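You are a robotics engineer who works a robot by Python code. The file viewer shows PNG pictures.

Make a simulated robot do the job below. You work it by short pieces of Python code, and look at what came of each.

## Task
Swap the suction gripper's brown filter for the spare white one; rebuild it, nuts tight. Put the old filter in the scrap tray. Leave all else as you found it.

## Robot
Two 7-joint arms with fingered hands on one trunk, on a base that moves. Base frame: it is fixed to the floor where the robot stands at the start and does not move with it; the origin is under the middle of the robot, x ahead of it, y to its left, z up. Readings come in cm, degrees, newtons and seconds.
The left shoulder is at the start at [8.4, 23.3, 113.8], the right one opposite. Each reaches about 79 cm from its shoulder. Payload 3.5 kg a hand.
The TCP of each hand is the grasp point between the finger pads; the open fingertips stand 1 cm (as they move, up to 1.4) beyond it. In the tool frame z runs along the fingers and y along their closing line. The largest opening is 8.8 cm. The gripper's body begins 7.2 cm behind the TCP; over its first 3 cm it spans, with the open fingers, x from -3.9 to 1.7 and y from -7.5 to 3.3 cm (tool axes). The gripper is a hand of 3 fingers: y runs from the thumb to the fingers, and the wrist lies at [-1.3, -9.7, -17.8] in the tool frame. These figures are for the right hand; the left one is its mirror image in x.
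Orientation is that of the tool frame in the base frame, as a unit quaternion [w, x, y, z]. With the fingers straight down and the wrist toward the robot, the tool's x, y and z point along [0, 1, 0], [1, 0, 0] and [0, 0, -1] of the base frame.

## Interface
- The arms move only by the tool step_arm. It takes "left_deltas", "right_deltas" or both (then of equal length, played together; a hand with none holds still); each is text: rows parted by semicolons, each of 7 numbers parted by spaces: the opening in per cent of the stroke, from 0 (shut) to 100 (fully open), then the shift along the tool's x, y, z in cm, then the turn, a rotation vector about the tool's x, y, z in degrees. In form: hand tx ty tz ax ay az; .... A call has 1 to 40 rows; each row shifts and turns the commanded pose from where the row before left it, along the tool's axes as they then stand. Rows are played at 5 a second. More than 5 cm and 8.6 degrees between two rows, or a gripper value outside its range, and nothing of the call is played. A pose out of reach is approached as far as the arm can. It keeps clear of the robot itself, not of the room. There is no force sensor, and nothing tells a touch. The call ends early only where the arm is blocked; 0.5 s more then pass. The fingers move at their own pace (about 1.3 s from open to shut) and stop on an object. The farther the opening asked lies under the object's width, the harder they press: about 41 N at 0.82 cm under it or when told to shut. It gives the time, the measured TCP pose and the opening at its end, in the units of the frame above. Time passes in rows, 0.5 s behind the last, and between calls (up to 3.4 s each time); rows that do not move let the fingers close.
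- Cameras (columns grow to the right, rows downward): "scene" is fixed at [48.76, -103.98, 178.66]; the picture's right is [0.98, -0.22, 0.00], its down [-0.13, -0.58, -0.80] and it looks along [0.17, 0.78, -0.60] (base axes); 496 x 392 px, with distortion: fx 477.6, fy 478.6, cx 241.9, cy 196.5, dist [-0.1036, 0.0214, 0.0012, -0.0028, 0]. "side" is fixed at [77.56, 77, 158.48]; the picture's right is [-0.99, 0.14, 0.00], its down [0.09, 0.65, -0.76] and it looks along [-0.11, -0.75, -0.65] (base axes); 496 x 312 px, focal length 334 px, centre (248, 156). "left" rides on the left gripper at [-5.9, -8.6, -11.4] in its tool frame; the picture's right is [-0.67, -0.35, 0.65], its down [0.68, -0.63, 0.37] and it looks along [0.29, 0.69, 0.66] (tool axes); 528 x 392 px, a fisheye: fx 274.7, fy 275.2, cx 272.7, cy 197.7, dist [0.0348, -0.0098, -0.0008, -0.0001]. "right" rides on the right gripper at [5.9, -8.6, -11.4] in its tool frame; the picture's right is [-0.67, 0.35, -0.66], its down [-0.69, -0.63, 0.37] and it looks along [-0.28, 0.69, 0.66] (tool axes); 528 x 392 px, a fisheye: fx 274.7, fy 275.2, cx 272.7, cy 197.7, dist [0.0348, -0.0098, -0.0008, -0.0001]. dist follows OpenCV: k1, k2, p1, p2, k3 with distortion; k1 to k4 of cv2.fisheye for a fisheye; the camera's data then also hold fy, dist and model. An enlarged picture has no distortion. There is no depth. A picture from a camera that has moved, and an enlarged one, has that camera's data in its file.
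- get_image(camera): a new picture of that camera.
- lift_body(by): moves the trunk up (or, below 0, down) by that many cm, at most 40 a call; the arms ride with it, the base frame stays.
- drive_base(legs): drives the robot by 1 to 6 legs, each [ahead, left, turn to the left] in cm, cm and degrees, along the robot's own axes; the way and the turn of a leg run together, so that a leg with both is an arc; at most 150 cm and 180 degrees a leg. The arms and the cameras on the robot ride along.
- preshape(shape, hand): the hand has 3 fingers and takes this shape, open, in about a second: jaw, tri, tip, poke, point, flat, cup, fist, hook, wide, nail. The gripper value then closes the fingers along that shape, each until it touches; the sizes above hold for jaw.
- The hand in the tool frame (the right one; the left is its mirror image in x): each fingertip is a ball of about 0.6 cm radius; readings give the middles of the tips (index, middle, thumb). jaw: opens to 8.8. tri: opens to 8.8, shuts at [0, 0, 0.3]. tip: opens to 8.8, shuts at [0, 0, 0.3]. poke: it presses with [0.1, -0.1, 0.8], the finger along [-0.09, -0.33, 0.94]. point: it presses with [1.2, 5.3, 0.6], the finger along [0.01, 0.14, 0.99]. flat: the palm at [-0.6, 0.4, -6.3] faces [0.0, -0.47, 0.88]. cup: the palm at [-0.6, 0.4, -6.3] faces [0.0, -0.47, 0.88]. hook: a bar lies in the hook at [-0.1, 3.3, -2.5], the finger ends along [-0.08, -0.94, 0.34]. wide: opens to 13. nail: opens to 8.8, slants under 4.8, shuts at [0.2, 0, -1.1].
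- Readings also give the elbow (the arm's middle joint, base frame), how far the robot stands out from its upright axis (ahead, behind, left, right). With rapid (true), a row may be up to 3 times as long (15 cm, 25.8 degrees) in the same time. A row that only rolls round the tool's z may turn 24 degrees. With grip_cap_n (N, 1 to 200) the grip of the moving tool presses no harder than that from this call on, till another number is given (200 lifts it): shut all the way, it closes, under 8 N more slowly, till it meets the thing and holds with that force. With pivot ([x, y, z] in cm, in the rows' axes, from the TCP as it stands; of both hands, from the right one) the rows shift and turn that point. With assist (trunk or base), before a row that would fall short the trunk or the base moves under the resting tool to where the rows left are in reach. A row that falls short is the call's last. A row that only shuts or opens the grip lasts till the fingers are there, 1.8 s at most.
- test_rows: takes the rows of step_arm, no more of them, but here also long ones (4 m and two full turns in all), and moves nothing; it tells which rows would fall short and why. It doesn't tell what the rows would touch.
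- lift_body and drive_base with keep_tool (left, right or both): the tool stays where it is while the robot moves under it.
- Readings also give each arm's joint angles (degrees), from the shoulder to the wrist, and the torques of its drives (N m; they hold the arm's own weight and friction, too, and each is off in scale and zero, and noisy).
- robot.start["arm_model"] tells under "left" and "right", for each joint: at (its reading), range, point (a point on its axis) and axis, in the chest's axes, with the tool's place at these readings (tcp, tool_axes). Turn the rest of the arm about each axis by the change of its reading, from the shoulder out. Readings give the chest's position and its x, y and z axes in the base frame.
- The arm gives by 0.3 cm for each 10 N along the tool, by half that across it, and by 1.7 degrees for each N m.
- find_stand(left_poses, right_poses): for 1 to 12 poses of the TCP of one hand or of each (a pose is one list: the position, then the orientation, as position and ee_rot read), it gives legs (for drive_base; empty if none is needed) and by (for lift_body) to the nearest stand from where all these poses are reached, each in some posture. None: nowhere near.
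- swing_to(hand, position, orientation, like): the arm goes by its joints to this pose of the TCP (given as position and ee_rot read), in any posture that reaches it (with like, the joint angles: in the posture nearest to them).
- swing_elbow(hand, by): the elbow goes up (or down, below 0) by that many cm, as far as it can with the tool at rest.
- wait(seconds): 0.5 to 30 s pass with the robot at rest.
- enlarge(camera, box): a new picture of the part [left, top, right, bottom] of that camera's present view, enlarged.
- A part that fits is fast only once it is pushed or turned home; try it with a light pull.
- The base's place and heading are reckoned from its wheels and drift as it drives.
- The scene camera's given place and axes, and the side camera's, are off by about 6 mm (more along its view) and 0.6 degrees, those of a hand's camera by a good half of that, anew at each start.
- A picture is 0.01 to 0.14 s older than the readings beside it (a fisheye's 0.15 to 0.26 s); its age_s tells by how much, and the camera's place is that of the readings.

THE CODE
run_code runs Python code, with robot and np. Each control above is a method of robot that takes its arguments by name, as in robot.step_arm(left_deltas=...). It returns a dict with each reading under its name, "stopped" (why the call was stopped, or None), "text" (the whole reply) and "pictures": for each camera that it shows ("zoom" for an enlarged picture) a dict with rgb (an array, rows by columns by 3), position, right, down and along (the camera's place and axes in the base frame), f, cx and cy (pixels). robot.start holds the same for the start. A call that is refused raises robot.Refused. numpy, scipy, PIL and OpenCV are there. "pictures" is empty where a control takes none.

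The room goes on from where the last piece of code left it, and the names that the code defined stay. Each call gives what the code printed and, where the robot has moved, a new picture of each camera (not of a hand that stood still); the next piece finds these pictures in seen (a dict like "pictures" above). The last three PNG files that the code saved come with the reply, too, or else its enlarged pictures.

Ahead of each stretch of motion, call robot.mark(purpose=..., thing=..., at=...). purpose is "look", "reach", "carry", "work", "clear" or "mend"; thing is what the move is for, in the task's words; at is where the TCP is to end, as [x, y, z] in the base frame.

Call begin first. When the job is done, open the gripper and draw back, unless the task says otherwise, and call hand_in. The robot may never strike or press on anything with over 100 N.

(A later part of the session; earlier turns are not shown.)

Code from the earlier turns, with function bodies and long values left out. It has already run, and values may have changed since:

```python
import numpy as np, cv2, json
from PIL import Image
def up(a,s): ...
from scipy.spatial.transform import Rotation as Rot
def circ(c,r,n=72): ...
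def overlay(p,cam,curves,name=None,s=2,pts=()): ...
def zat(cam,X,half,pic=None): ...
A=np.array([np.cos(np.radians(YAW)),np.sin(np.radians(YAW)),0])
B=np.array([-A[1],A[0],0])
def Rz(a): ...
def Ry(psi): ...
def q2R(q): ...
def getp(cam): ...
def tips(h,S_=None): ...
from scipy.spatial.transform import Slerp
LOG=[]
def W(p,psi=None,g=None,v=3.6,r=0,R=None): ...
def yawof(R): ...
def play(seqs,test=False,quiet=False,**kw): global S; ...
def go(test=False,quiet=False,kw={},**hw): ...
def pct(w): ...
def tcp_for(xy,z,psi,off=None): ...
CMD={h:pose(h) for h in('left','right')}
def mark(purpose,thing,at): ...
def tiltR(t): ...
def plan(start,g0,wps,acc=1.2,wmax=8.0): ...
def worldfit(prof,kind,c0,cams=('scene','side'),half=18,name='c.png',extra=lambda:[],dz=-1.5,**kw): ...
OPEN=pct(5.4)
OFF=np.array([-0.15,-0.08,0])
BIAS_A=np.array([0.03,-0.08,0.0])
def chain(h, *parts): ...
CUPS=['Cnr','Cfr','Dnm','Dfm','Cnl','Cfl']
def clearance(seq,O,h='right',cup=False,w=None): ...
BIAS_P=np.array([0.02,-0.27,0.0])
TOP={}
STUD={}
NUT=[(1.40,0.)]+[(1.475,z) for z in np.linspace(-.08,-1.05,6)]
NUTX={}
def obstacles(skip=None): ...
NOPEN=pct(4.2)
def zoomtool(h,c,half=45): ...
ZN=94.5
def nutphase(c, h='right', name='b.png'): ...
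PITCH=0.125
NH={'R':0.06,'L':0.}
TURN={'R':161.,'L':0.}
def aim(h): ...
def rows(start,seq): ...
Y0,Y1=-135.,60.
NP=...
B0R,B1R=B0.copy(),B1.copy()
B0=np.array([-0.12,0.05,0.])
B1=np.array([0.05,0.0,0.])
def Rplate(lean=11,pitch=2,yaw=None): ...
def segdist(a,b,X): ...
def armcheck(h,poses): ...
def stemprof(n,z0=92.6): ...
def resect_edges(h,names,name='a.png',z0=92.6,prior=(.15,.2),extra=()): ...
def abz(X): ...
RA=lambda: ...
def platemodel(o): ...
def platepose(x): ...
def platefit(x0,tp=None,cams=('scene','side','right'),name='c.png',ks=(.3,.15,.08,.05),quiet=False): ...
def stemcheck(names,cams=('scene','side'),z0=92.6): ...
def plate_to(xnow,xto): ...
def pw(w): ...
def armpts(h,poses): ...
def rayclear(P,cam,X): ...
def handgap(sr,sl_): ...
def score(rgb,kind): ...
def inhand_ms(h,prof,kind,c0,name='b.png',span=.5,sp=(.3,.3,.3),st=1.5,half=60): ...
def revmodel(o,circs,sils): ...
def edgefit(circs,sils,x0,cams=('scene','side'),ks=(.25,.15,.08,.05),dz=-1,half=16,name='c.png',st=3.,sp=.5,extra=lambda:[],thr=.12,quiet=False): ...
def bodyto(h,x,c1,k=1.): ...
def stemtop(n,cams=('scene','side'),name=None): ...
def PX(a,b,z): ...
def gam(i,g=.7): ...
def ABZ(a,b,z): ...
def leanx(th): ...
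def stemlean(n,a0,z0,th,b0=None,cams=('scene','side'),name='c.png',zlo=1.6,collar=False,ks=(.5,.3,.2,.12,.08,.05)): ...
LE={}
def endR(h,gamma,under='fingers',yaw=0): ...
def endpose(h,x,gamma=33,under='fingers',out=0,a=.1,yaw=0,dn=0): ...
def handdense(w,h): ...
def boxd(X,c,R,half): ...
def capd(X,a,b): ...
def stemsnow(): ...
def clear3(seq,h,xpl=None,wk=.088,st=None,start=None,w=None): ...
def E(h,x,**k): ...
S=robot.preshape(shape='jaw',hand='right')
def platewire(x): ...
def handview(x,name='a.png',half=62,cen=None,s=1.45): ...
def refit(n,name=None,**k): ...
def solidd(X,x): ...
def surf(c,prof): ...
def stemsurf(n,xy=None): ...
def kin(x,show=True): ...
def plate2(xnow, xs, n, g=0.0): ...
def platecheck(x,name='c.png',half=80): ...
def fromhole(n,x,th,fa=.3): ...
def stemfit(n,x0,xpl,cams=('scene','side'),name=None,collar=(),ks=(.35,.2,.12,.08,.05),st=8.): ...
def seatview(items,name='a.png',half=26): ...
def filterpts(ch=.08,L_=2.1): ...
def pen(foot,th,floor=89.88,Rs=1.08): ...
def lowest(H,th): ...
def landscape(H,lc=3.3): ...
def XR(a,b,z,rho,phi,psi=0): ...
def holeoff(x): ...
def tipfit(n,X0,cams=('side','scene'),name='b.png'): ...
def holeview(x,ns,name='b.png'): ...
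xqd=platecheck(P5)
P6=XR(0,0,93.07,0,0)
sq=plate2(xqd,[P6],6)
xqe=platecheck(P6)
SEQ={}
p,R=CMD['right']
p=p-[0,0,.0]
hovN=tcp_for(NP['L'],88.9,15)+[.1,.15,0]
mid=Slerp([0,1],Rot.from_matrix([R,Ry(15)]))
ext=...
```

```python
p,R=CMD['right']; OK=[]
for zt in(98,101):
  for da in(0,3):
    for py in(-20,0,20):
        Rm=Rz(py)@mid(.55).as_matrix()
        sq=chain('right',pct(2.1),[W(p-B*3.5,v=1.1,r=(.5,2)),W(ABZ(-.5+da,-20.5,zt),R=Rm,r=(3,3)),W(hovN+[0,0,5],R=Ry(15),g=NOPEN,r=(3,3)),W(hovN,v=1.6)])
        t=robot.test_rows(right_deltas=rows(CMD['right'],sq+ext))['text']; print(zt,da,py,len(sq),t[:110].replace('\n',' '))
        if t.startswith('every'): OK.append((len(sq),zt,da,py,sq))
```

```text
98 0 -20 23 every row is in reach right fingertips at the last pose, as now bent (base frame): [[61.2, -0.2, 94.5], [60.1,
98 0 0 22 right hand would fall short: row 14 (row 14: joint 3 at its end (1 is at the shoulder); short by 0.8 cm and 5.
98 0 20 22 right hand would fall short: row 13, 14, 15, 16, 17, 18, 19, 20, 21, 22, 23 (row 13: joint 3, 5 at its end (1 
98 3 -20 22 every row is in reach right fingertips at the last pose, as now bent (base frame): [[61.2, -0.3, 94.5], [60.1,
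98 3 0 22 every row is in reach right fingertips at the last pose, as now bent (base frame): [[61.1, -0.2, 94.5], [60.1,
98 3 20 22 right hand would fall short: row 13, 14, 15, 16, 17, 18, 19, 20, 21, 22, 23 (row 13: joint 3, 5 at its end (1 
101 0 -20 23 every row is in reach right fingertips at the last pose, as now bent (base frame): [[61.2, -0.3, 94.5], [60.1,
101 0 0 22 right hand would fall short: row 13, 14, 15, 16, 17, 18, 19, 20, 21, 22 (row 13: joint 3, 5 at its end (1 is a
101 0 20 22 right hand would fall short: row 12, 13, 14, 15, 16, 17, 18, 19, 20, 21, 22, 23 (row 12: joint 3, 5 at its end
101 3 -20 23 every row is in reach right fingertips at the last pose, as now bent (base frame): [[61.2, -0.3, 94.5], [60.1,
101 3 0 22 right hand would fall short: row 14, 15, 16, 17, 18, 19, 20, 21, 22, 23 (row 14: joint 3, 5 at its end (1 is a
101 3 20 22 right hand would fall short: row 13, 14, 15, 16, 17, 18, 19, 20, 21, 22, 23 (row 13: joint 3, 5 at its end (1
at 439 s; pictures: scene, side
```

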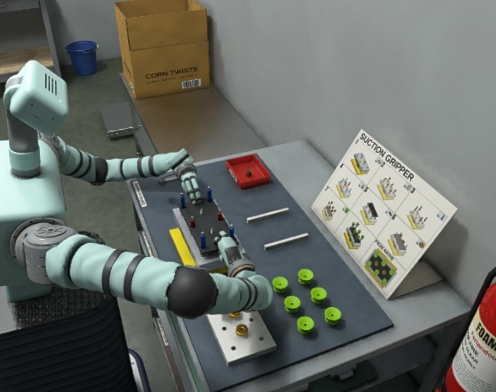

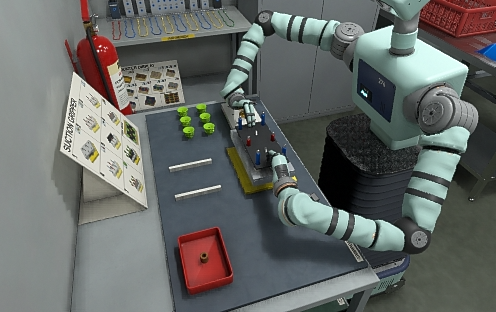

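```python
SEQ['right']=[o for o in OK if o[1:4]==(98,3,-20)][0][4]
print(clear3(SEQ['right'][1:],'right',xqe,start=SEQ['right'][0]),clear3(SEQ['right'][6:],'right',xqe,start=SEQ['right'][5]))
mark('clear','black plate, seated',CMD['right'][0]-B*3.5)
play({h:SEQ[h][:1] for h in SEQ},quiet=True)
for h in SEQ: print(h,[(platepose(xqe)[1].T@(t-platepose(xqe)[0])).round(2) for t in tips(h)])
handview(xqe,cen=[0,0,.5],half=50)
```

```text
{'plate': (0.22, 0, 't2'), 'head': (0.39, 0, 't2'), 'low': (1.05, 20, 'i0'), 'Cfr': (1.61, 0, 'm7'), 'Cnr': (1.86, 0, 'i3')} {'low': (1.05, 15, 'i0'), 'plate': (2.01, 0, 'i0'), 'head': (2.3, 0, 't2'), 'Cfr': (3.46, 0, 'm1'), 'Cnr': (4.32, 0, 'i0')}
left [array([-0.7 ,  8.22,  1.34]), array([0.7 , 8.21, 1.28]), array([-0.07, 10.22, -1.48])]
right [array([-0.64, -8.42,  1.41]), array([ 0.88, -8.4 ,  1.34]), array([ -0.05, -10.33,  -1.57])]
at 441 s; pictures: scene, right, left, side, a.png
```

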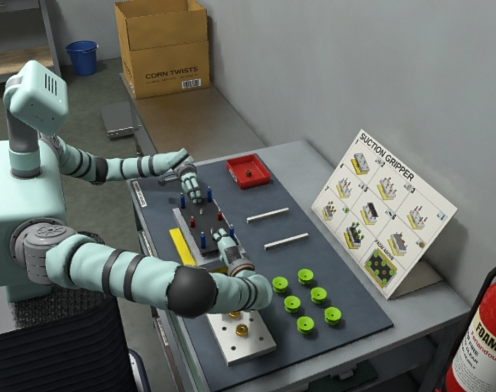

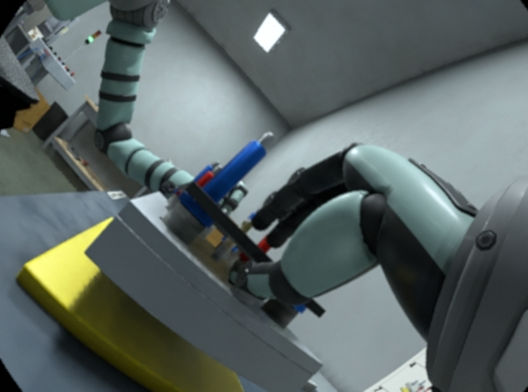

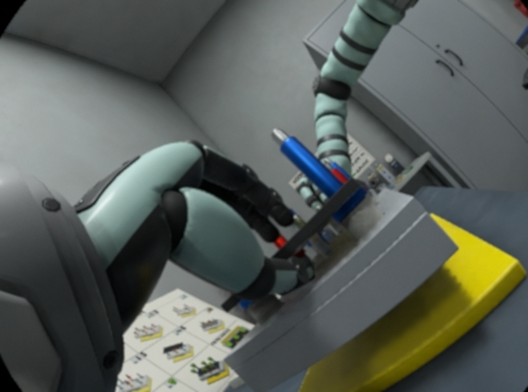

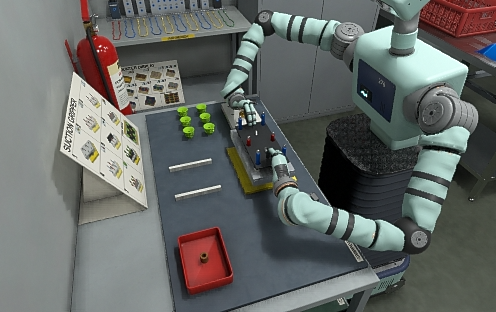

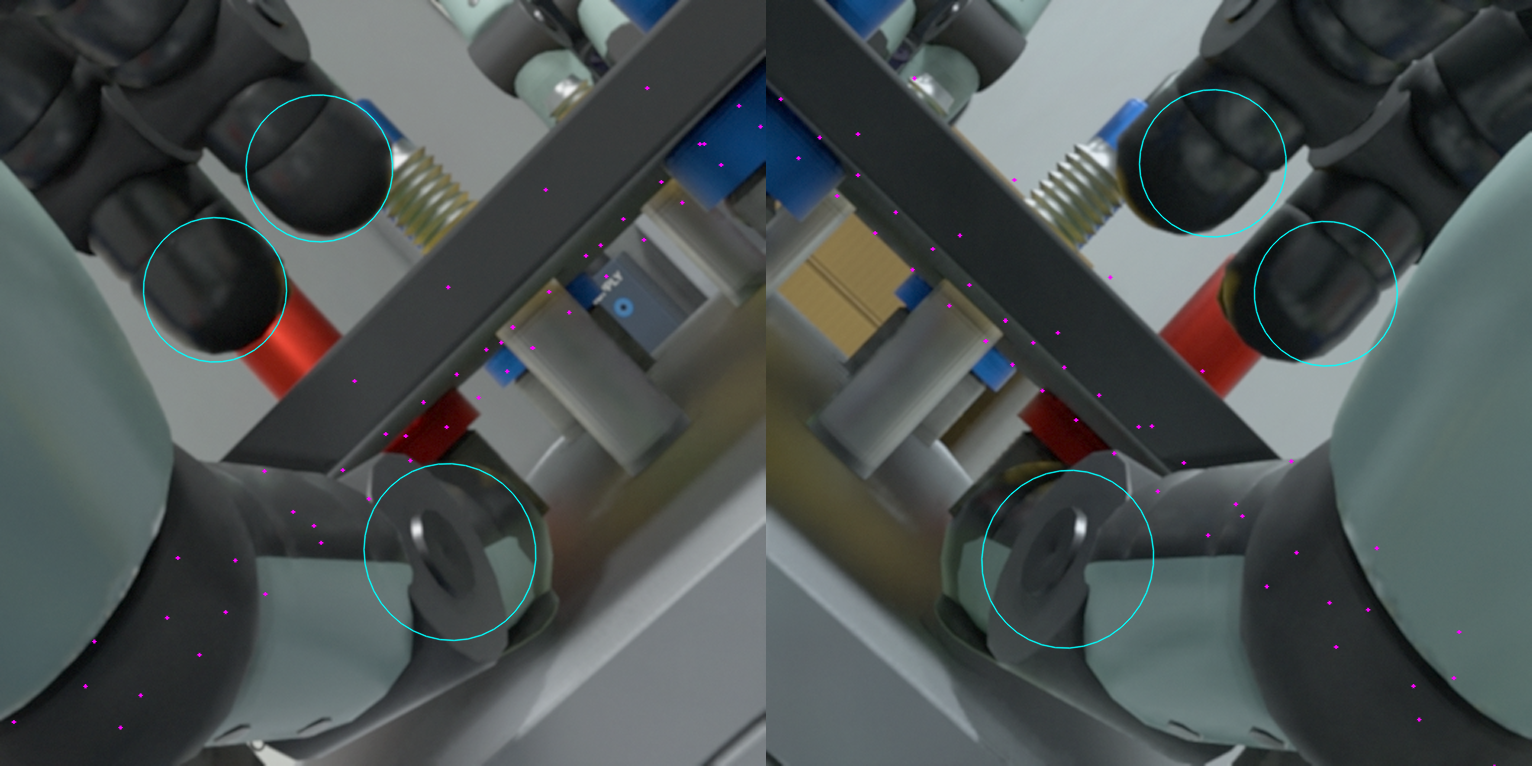

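```python
mark('reach','left nut, on the holder block',hovN-[0,0,2.3])
play({h:SEQ[h][1:] for h in SEQ})
xqf=platefit(xqe.copy(),cams=('scene','side'),name='c.png',ks=(.2,.15,.08,.05))
xn=inhand_ms('right',NUT,'brass',CMD['right'][1].T@(NP['L'][:3]-CMD['right'][0]),sp=(.3,.3,.05),st=.3,half=55)
print('expected',CMD['right'][1].T@(NP['L'][:3]-CMD['right'][0]))
print(robot.test_rows(right_deltas=rows(CMD['right'],ext))['text'][:200])
```

```text
left t 446.0 p [53.86 20.48 97.75] yaw -84.3 err [-0.067 -0.137 -0.164] [ 0.39  0.03 -0.42] w 4.03 tips [[-0.43, 2.57, 0.3], [0.94, 2.59, 0.38], [0.03, -2.68, 0.24]] 
   q [23.1, 40.1, 10.3, 97.4, 164.1, -103.4, -35.6] tau [9.79, 5.47, 3.78, 3.6, 0.72, 0.46, -0.07] chest z 112.02 stopped None
right t 446.0 p [ 64.13 -30.48  88.85] yaw 15.2 err [-0.028  0.013 -0.05 ] [-0.02  0.16  0.21] w 4.16 tips [[0.57, 2.7, 0.32], [-0.82, 2.64, 0.32], [-0.02, -2.7, 0.26]] 
   q [40.5, 88.9, -39.9, 132.4, -147.9, 69.2, -138.9] tau [6.69, 12.58, 4.59, 1.63, -0.24, -0.22, 0.14] chest z 112.02 stopped None
plate A,B,z [-0.044 -0.023 93.075] turns [ 0.   -0.01  0.07] inliers 503 1040
in hand [-0.154 -0.463  2.216] [0.14 0.  ] [(108, 0.02, -0.007)] sd [0.016 0.03  0.048] [0.3 0.3]
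expected [-0.269 -0.215  2.179]
every row is in reach
right fingertips at the last pose, as now bent (base frame): [[59.6, -1.8, 94.6], [58.6, -0.8, 94.6], [63.1, 2.4, 94.6]]
at 446 s; pictures: scene, right, left, side, c.png, b.png
```

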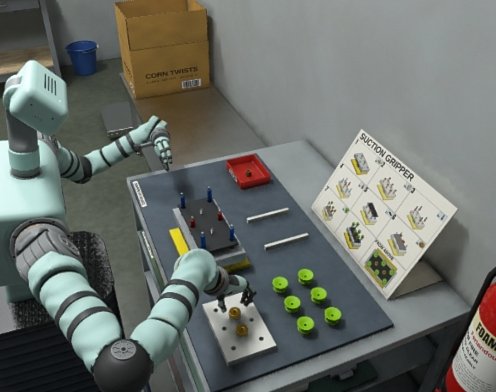

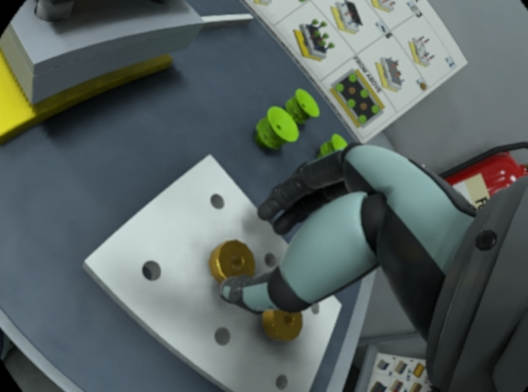

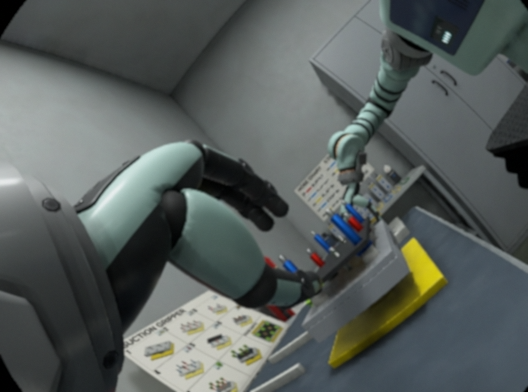

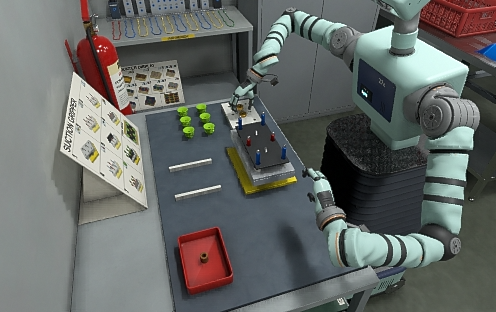

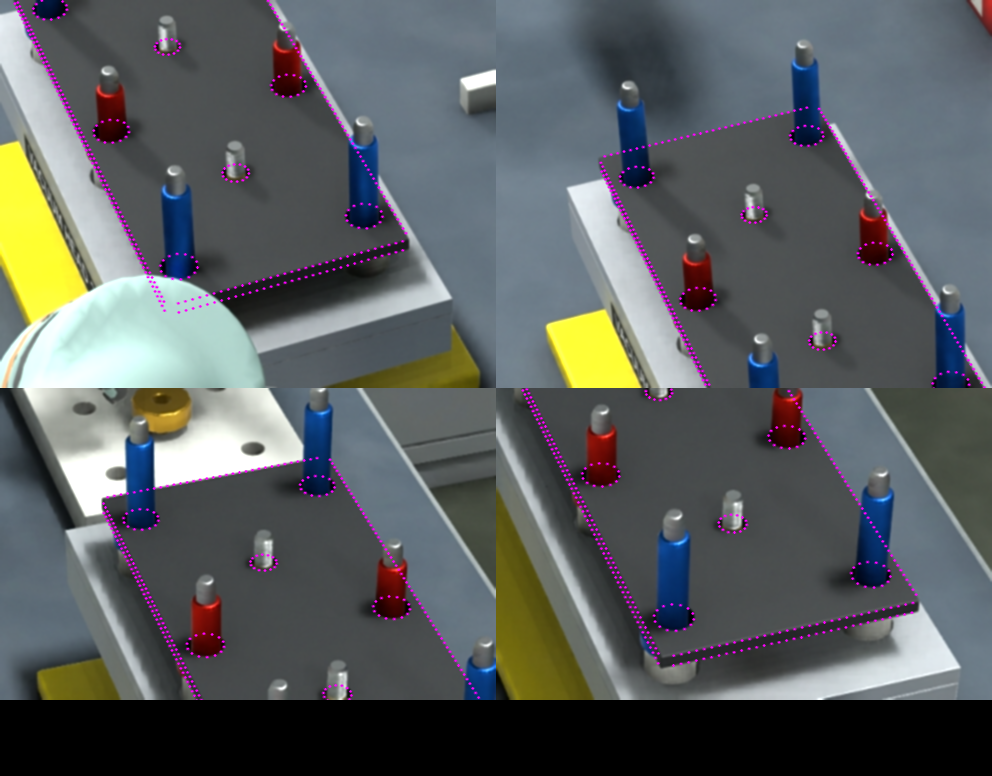

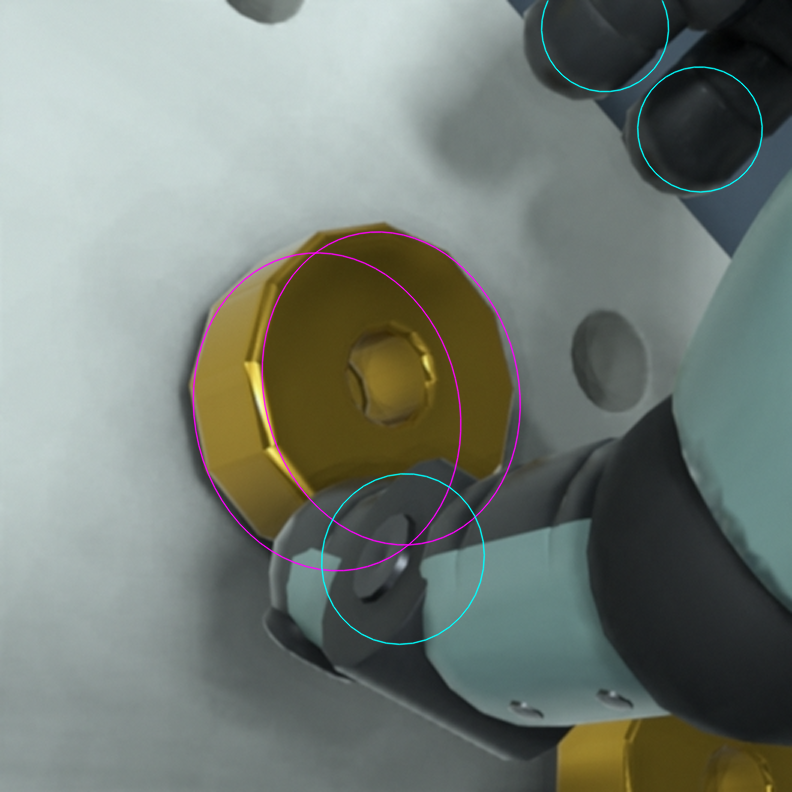

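```python
print({k:v for k,v in S.items() if 'elbow' in k})
armcheck('right',[(e[0],e[1]) for e in ext])
x=nutphase(np.array([-.2,-.3,2.18]),name='b.png')
```

```text
{'left_elbow': [25.03, 36.0, 90.13], 'right_elbow': [39.56, -58.14, 111.8]}
[ 61.2   0.5 101. ] [  89.   44.  -58.  111. -133.   85. -169.] 0.0 elbow [ 57. -37. 113.] wrist [ 58.  -9. 119.] forearm axis to barbs (np.float64(19.1), 'Cnr')
[61.2  0.5 95. ] [  83.   42.  -61.  112. -139.   80. -166.] 0.01 elbow [ 56. -37. 109.] wrist [ 58.  -9. 113.] forearm axis to barbs (np.float64(13.9), 'Cnr')
[61.2  0.5 95. ] [ 101.   32.  -79.  110. -161.  116. -111.] 0.0 elbow [ 57. -29. 116.] wrist [ 52.  -1. 113.] forearm axis to barbs (np.float64(16.2), 'Cnl')
[61.2  0.5 95. ] [ 109.   17.  -85.   83. -157.  149.  -87.] 0.0 elbow [ 55. -20. 117.] wrist [ 55.   8. 113.] forearm axis to barbs (np.float64(15.1), 'Cnl')
[61.2  0.5 95. ] [ 107.   10.  -85.   49. -134.  161.  -45.] 0.01 elbow [ 54. -17. 115.] wrist [ 67.   8. 113.] forearm axis to barbs (np.float64(14.9), 'Cfl')
nut in hand [-0.043 -0.488] r 1.414 phase in hand 26.5, in the room 18.7 score 286
at 446 s; pictures: b.png
```

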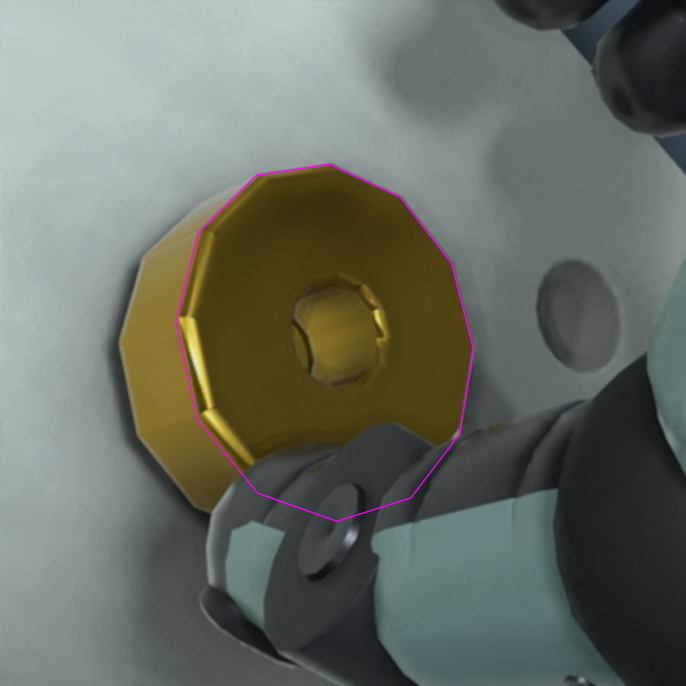

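```python
p,R=CMD['right']; tg=p+R@[-.13,-.22,0]; tg[2]=86.62
seq=chain('right',[W([tg[0],tg[1],87.6],v=1.,r=.5),W(tg,v=.8)],0.)
play({'right':seq},grip_cap_n=15)
xw=worldfit(NUT,'brass',NP['L'][:3],cams=('scene','side'),dz=-.5,half=14,name='c.png')
xn=inhand_ms('right',NUT,'brass',[0,-.15,-.05],sp=(.3,.3,.08),st=1.5,half=50,span=.3)
print('nut - cmd in tool',CMD['right'][1].T@(xw[:3]-CMD['right'][0]))
```

```text
right t 448.2 p [ 64.09 -30.66  86.64] yaw 15.2 err [0.111 0.016 0.02 ] [0.   0.   0.21] w 2.43 tips [[0.61, 1.7, 0.32], [-1.04, 1.87, 0.26], [0.06, -1.74, 0.14]] 
   q [38.1, 87.1, -41.5, 131.5, -151.9, 67.5, -137.3] tau [6.61, 11.48, 4.69, 1.7, -0.27, -0.28, 0.12] chest z 112.02 stopped None
world [ 64.045 -30.845  86.733] [0.82 1.79] [(199, 0.014, -0.015), (123, 0.013, -0.005)] sd [0.011 0.008 0.006] [0.37 0.73]
in hand [-0.12  -0.111 -0.026] [ 0.36 -0.58] [(195, 0.014, 0.0)] sd [0.024 0.048 0.066] [0.95 1.07]
nut - cmd in tool [-0.18   0.019 -0.113]
at 448 s; pictures: scene, right, side, c.png, b.png
```

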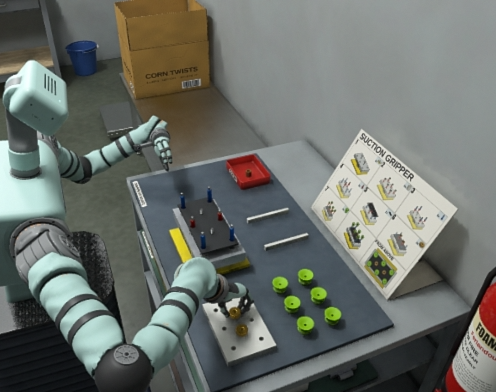

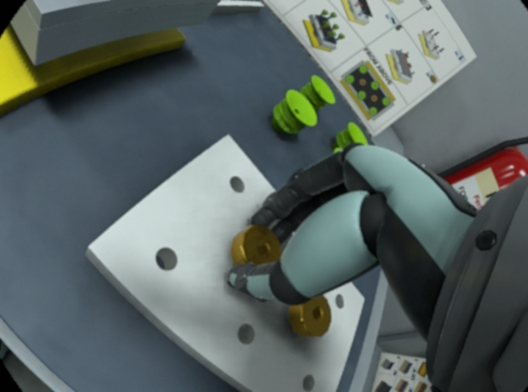

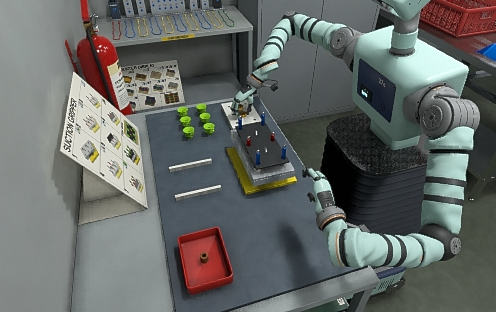

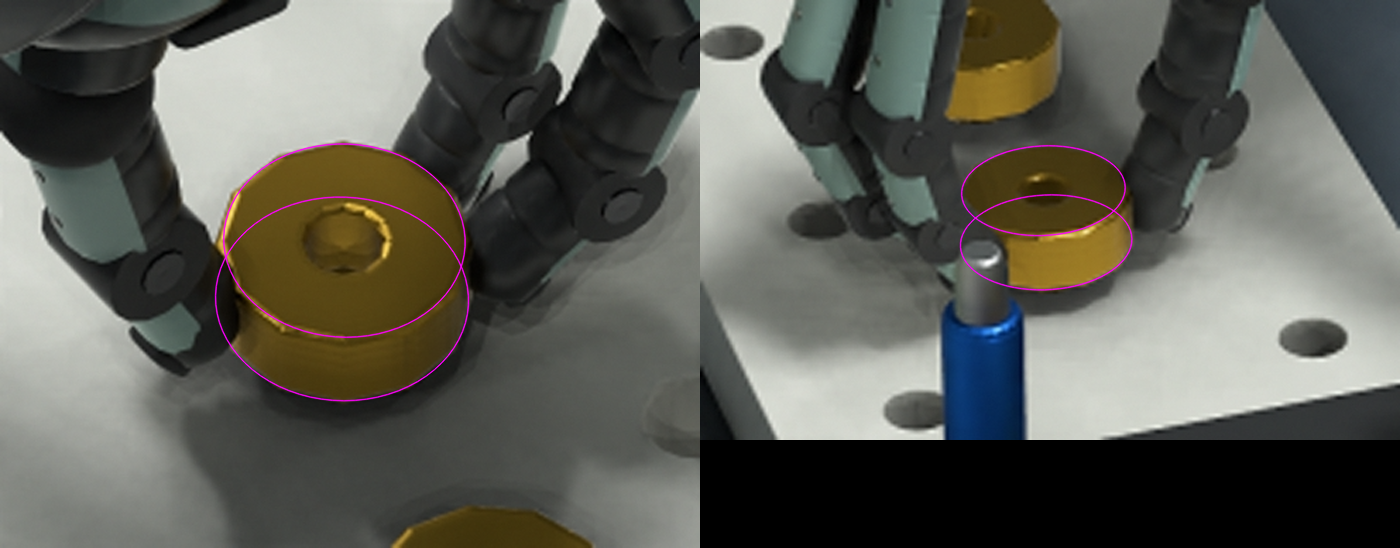

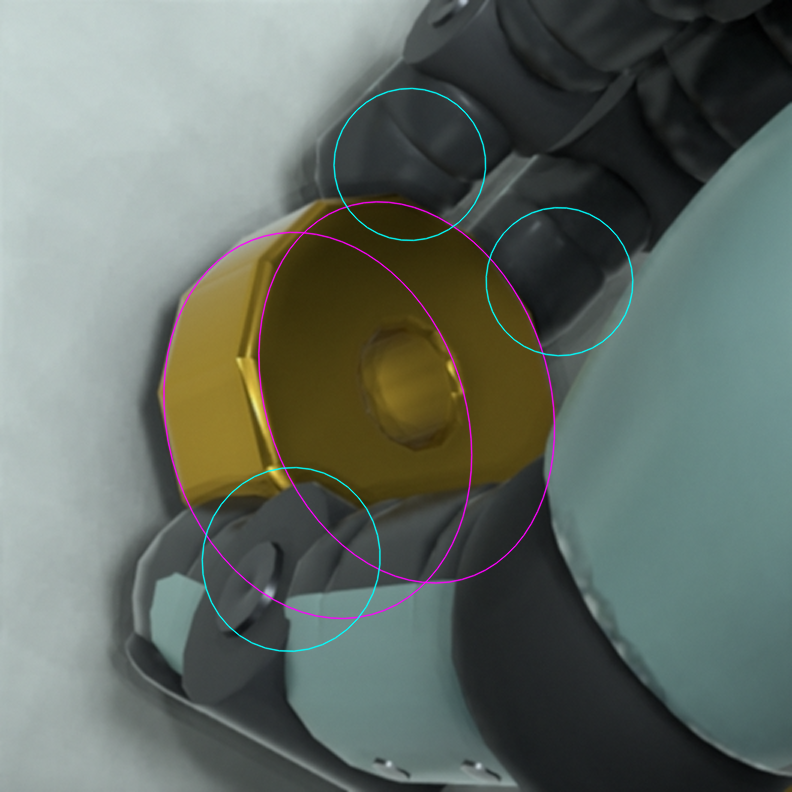

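```python
NOFF=np.array([-.18,-.02,-.11])
def carry_nut(k,label):
    p=CMD['right'][0]; tg=STUD[k]+[0,0,2.05]-Ry(60)@NOFF-B1; top=np.array([tg[0],tg[1],101.3]); u=(p-top)*[1,1,0]; D=np.linalg.norm(u); u/=D
    for lev in np.arange(5,D-4,1.):
        seq=plan(CMD['right'],0,[W(p+[0,0,5.],r=(2.5,6)),W(top+u*lev,60-45*lev/D,r=(5,3)),W(top,60,r=(2.5,2.5)),W(tg,v=1.4)]); c=clearance(seq,obstacles(),w=2.7)
        fb=np.array([s[0] for s in seq]); cn=min(max(np.linalg.norm(f[:2]-o[1])-o[2]-1.5,f[2]-1.55-o[3]) for f in fb for o in obstacles())
        if c[0]>1.2 and cn>1.2: break
    print('clearance',c,cn,lev,len(seq)); assert c[0]>.8
    t=play({'right':seq},test=True)['text']; assert t.startswith('every')
    mark('carry',label+' onto its stud',tg-[0,0,1.3]); play({'right':seq})
carry_nut('L','left nut')
def nutworld(k,ztop,name='c.png',cams=('scene','side'),**kw):
    x=worldfit(NUT,'brass',[*STUD[k][:2],ztop],cams=cams,dz=-.8,half=14,name=name,extra=lambda:[circ(STUD[k],.3)],**kw); hub=x[:3]+tiltR(x[3:])@[0,0,-1.62]; print('hub - stud top',hub-STUD[k]); return x
xw=nutworld('L',96.62)
xn=inhand_ms('right',NUT,'brass',[-.1,-.1,-.05],sp=(.3,.3,.08),st=1.5,half=50,span=.2)
```

```text
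clearance (1.91, 'Cfl barb', 15, 8) 1.2178780722226747 15.0 16
16 rows: every row is in reach
right fingertips at the last pose, as now bent (base frame): [[61.4, 2.4, 96.1], [62.8, 1.7, 96.1], [60.1, -0.9, 96.2]]
right t 452.5 p [61.12  0.51 96.49] yaw 59.9 err [ 0.062 -0.06  -0.023] [-0.13  0.39 -0.13] w 2.14 tips [[0.45, 1.73, 0.28], [-0.85, 1.76, 0.28], [0.08, -1.66, 0.32]] 
   q [91.1, 46.3, -68.6, 113.3, -132.0, 73.3, -159.8] tau [11.65, 5.58, 5.5, 0.38, -0.14, -0.35, 0.1] chest z 112.12 stopped None
world [61.38   0.495 96.506] [2.43 2.81] [(66, 0.016, 0.004)] sd [0.055 0.224 0.185] [1.27 0.98]
hub - stud top [0.047 0.101 0.316]
in hand [-0.182 -0.052  0.01 ] [ 0.95 -1.21] [(196, 0.014, -0.002)] sd [0.025 0.051 0.068] [0.96 1.03]
at 453 s; pictures: scene, right, side, c.png, b.png
```

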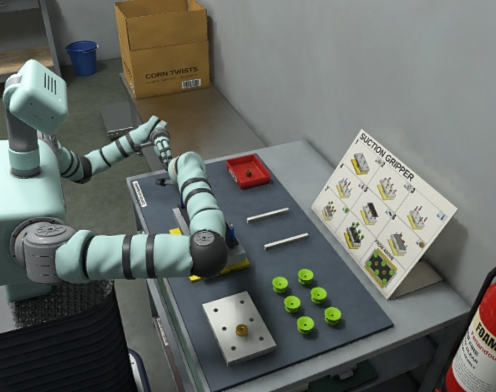

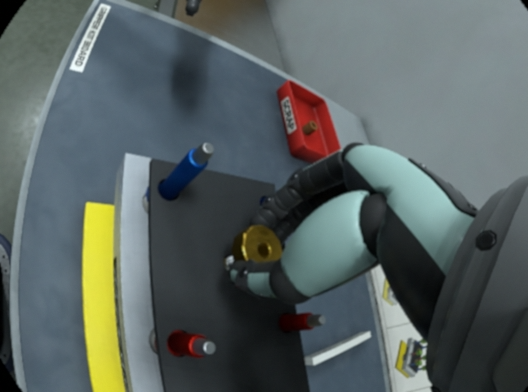

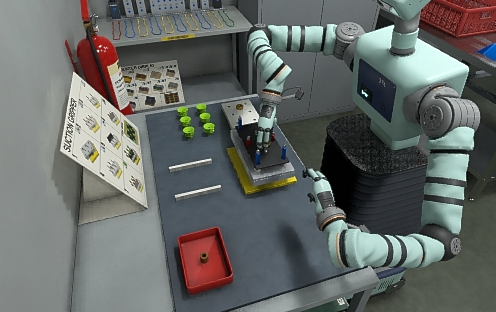

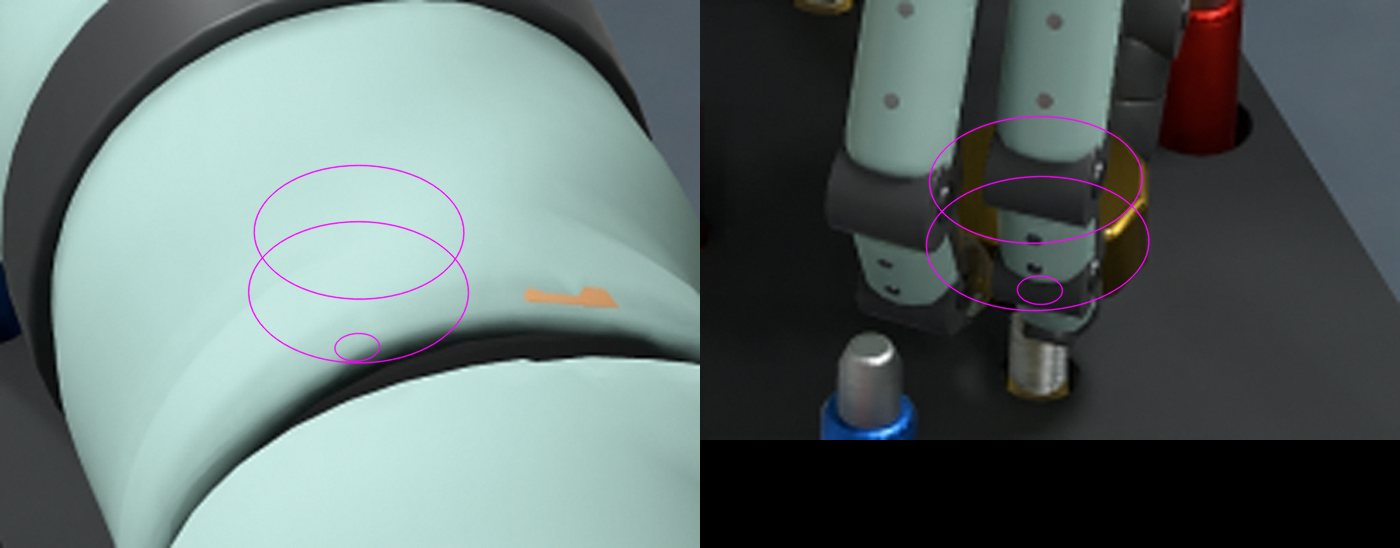

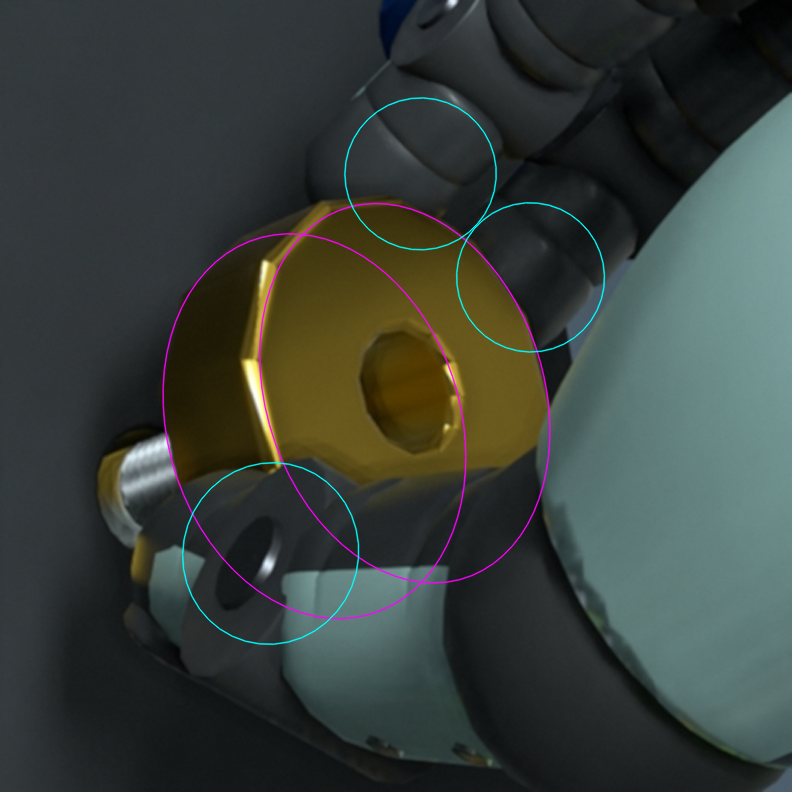

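```python
pl=getp('left'); z=zat('left',STUD['L']+[0,0,.6],20,pl); z2=zat('left',ABZ(0,2,95),48,pl)
i1=overlay(dict(z,rgb=gam(z['rgb'])),'left',[circ(STUD['L'],.3),circ(STUD['L']-[0,0,1.48],.55),circ(STUD['L']+[0,0,2.0],1.47),circ(STUD['L']+[0,0,.95],1.47)],s=1.5)
i2=overlay(dict(z2,rgb=gam(z2['rgb'])),'left',[circ(TOP[n],.27) for n in CUPS]+[circ(STUD[k],.3) for k in 'LR'],s=1.5)
Image.fromarray(np.hstack([i1,i2])).save('a.png')
tp=resect_edges('right',['Cnl','Dnm','Dfm','Cfl'],name='b.png',z0=93.2)
print('nut by resection',tp[0]+tp[1]@xn[:3]-STUD['L'])
```

```text
[('Cnl', 229, 384), ('Dnm', 117, 332), ('Dfm', 137, 280), ('Cfl', 27, 64)] sd [0.012 0.01  0.024]
real [61.218  0.695 96.676] real-cmd [0.16  0.125 0.163] [-0.07  0.31  0.06]
nut by resection [0.096 0.096 2.093]
at 453 s; pictures: a.png, b.png
```

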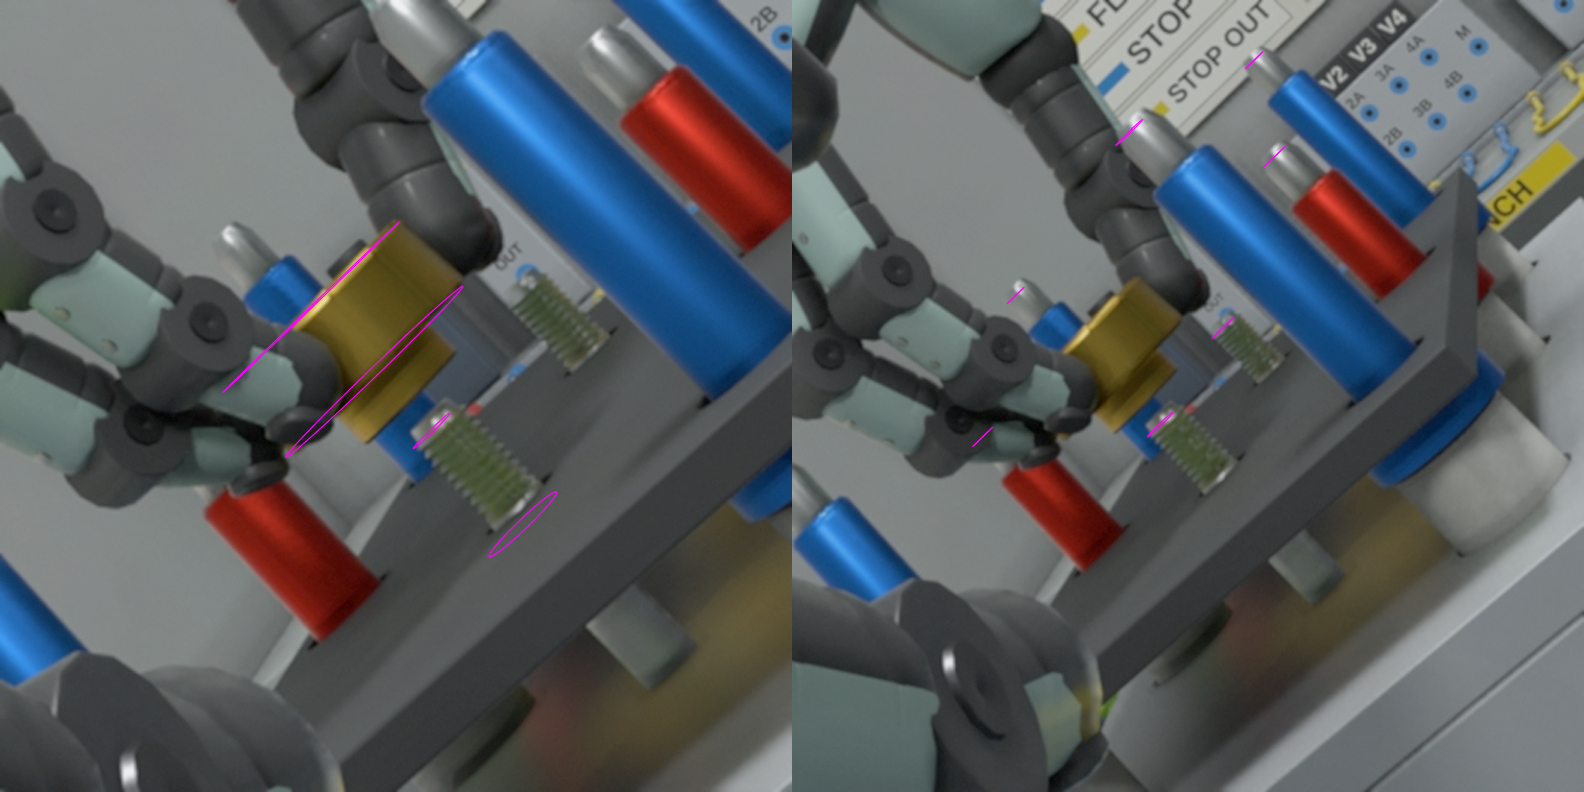

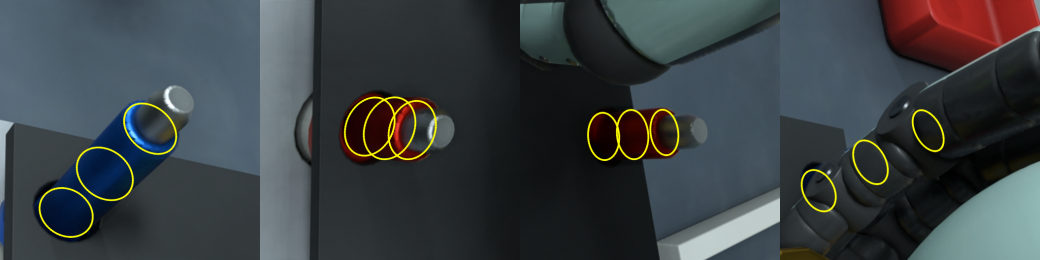

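```python
def leftview(k,name='a.png',half=17,extra=None):
    z=zat('left',STUD[k]+[0,0,0],half); im=up(gam(z['rgb']),1.5); zr=zoomtool('right',[0,-.3,.8],50)
    Image.fromarray(np.hstack([im,up(gam(zr['rgb']),1.5)])).save(name); return z
p,R=CMD['right']
go(right=[W(p+[-.07,-.08,-.2],v=.3,r=.1),W(p+[-.07,-.08,-.7],v=.3)])
z=leftview('L')
xn2=inhand_ms('right',NUT,'brass',[-.15,-.05,0],sp=(.3,.3,.08),st=1.5,half=50,span=.2,name=None)
```

```text
right t 453.4 p [61.12  0.35 95.76] yaw 59.9 err [ 0.132 -0.14  -0.053] [-0.16  0.28 -0.13] w 2.14 tips [[0.45, 1.73, 0.28], [-0.85, 1.76, 0.28], [0.08, -1.66, 0.32]] 
   q [90.5, 46.2, -69.1, 113.5, -132.8, 72.9, -159.3] tau [11.56, 6.07, 5.32, 0.78, -0.18, -0.31, 0.14] chest z 112.12 stopped None
in hand [-0.198 -0.01   0.047] [ 0.5  -1.21] [(195, 0.014, -0.001)] sd [0.025 0.051 0.067] [0.96 1.04]
at 453 s; pictures: scene, right, side, a.png
```

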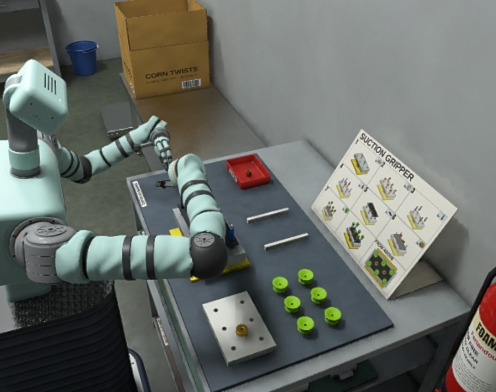

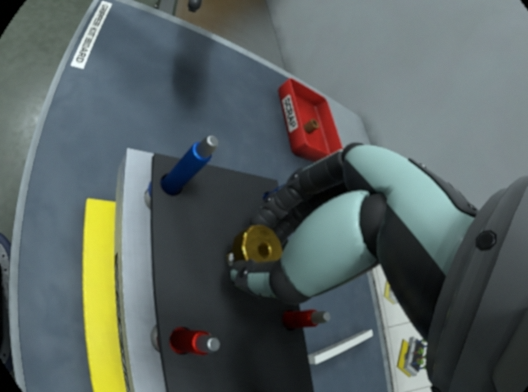

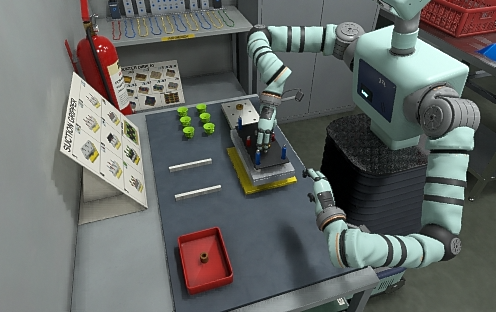

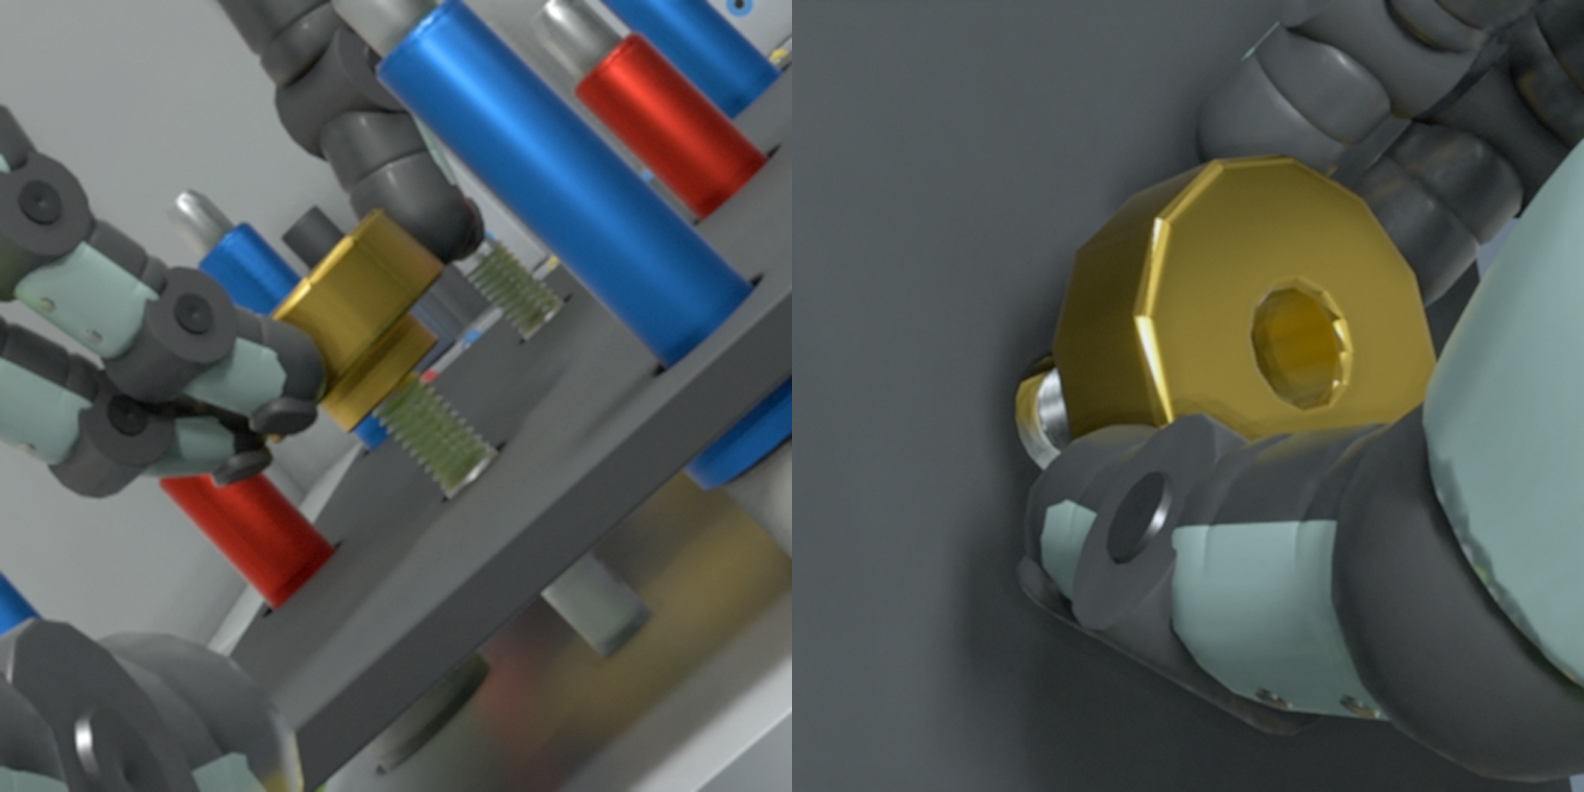

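```python
p,R=CMD['right']
go(right=[W(p+[0,0,-.72],v=.25)])
z=leftview('L'); print(aim('right')-CMD['right'][0])
xn2=inhand_ms('right',NUT,'brass',[-.15,-.05,0],sp=(.3,.3,.08),st=1.5,half=50,span=.2,name=None)
```

```text
right t 454.5 p [60.75  0.46 95.1 ] yaw 59.9 err [-0.238 -0.03   0.007] [-0.16  0.28 -0.13] w 2.26 tips [[0.45, 1.73, 0.28], [-0.85, 1.76, 0.28], [-0.02, -1.69, 0.24]] 
   q [89.8, 46.0, -69.5, 113.8, -133.8, 72.3, -158.7] tau [10.77, 4.91, 4.3, 1.42, 0.33, 0.44, 0.15] chest z 112.12 stopped None
[-0.075 -0.006 -0.093]
in hand [-0.217  0.028  0.001] [-0.26  0.14] [(188, 0.013, 0.001)] sd [0.024 0.05  0.067] [0.97 1.06]
at 454 s; pictures: scene, right, side, a.png
```

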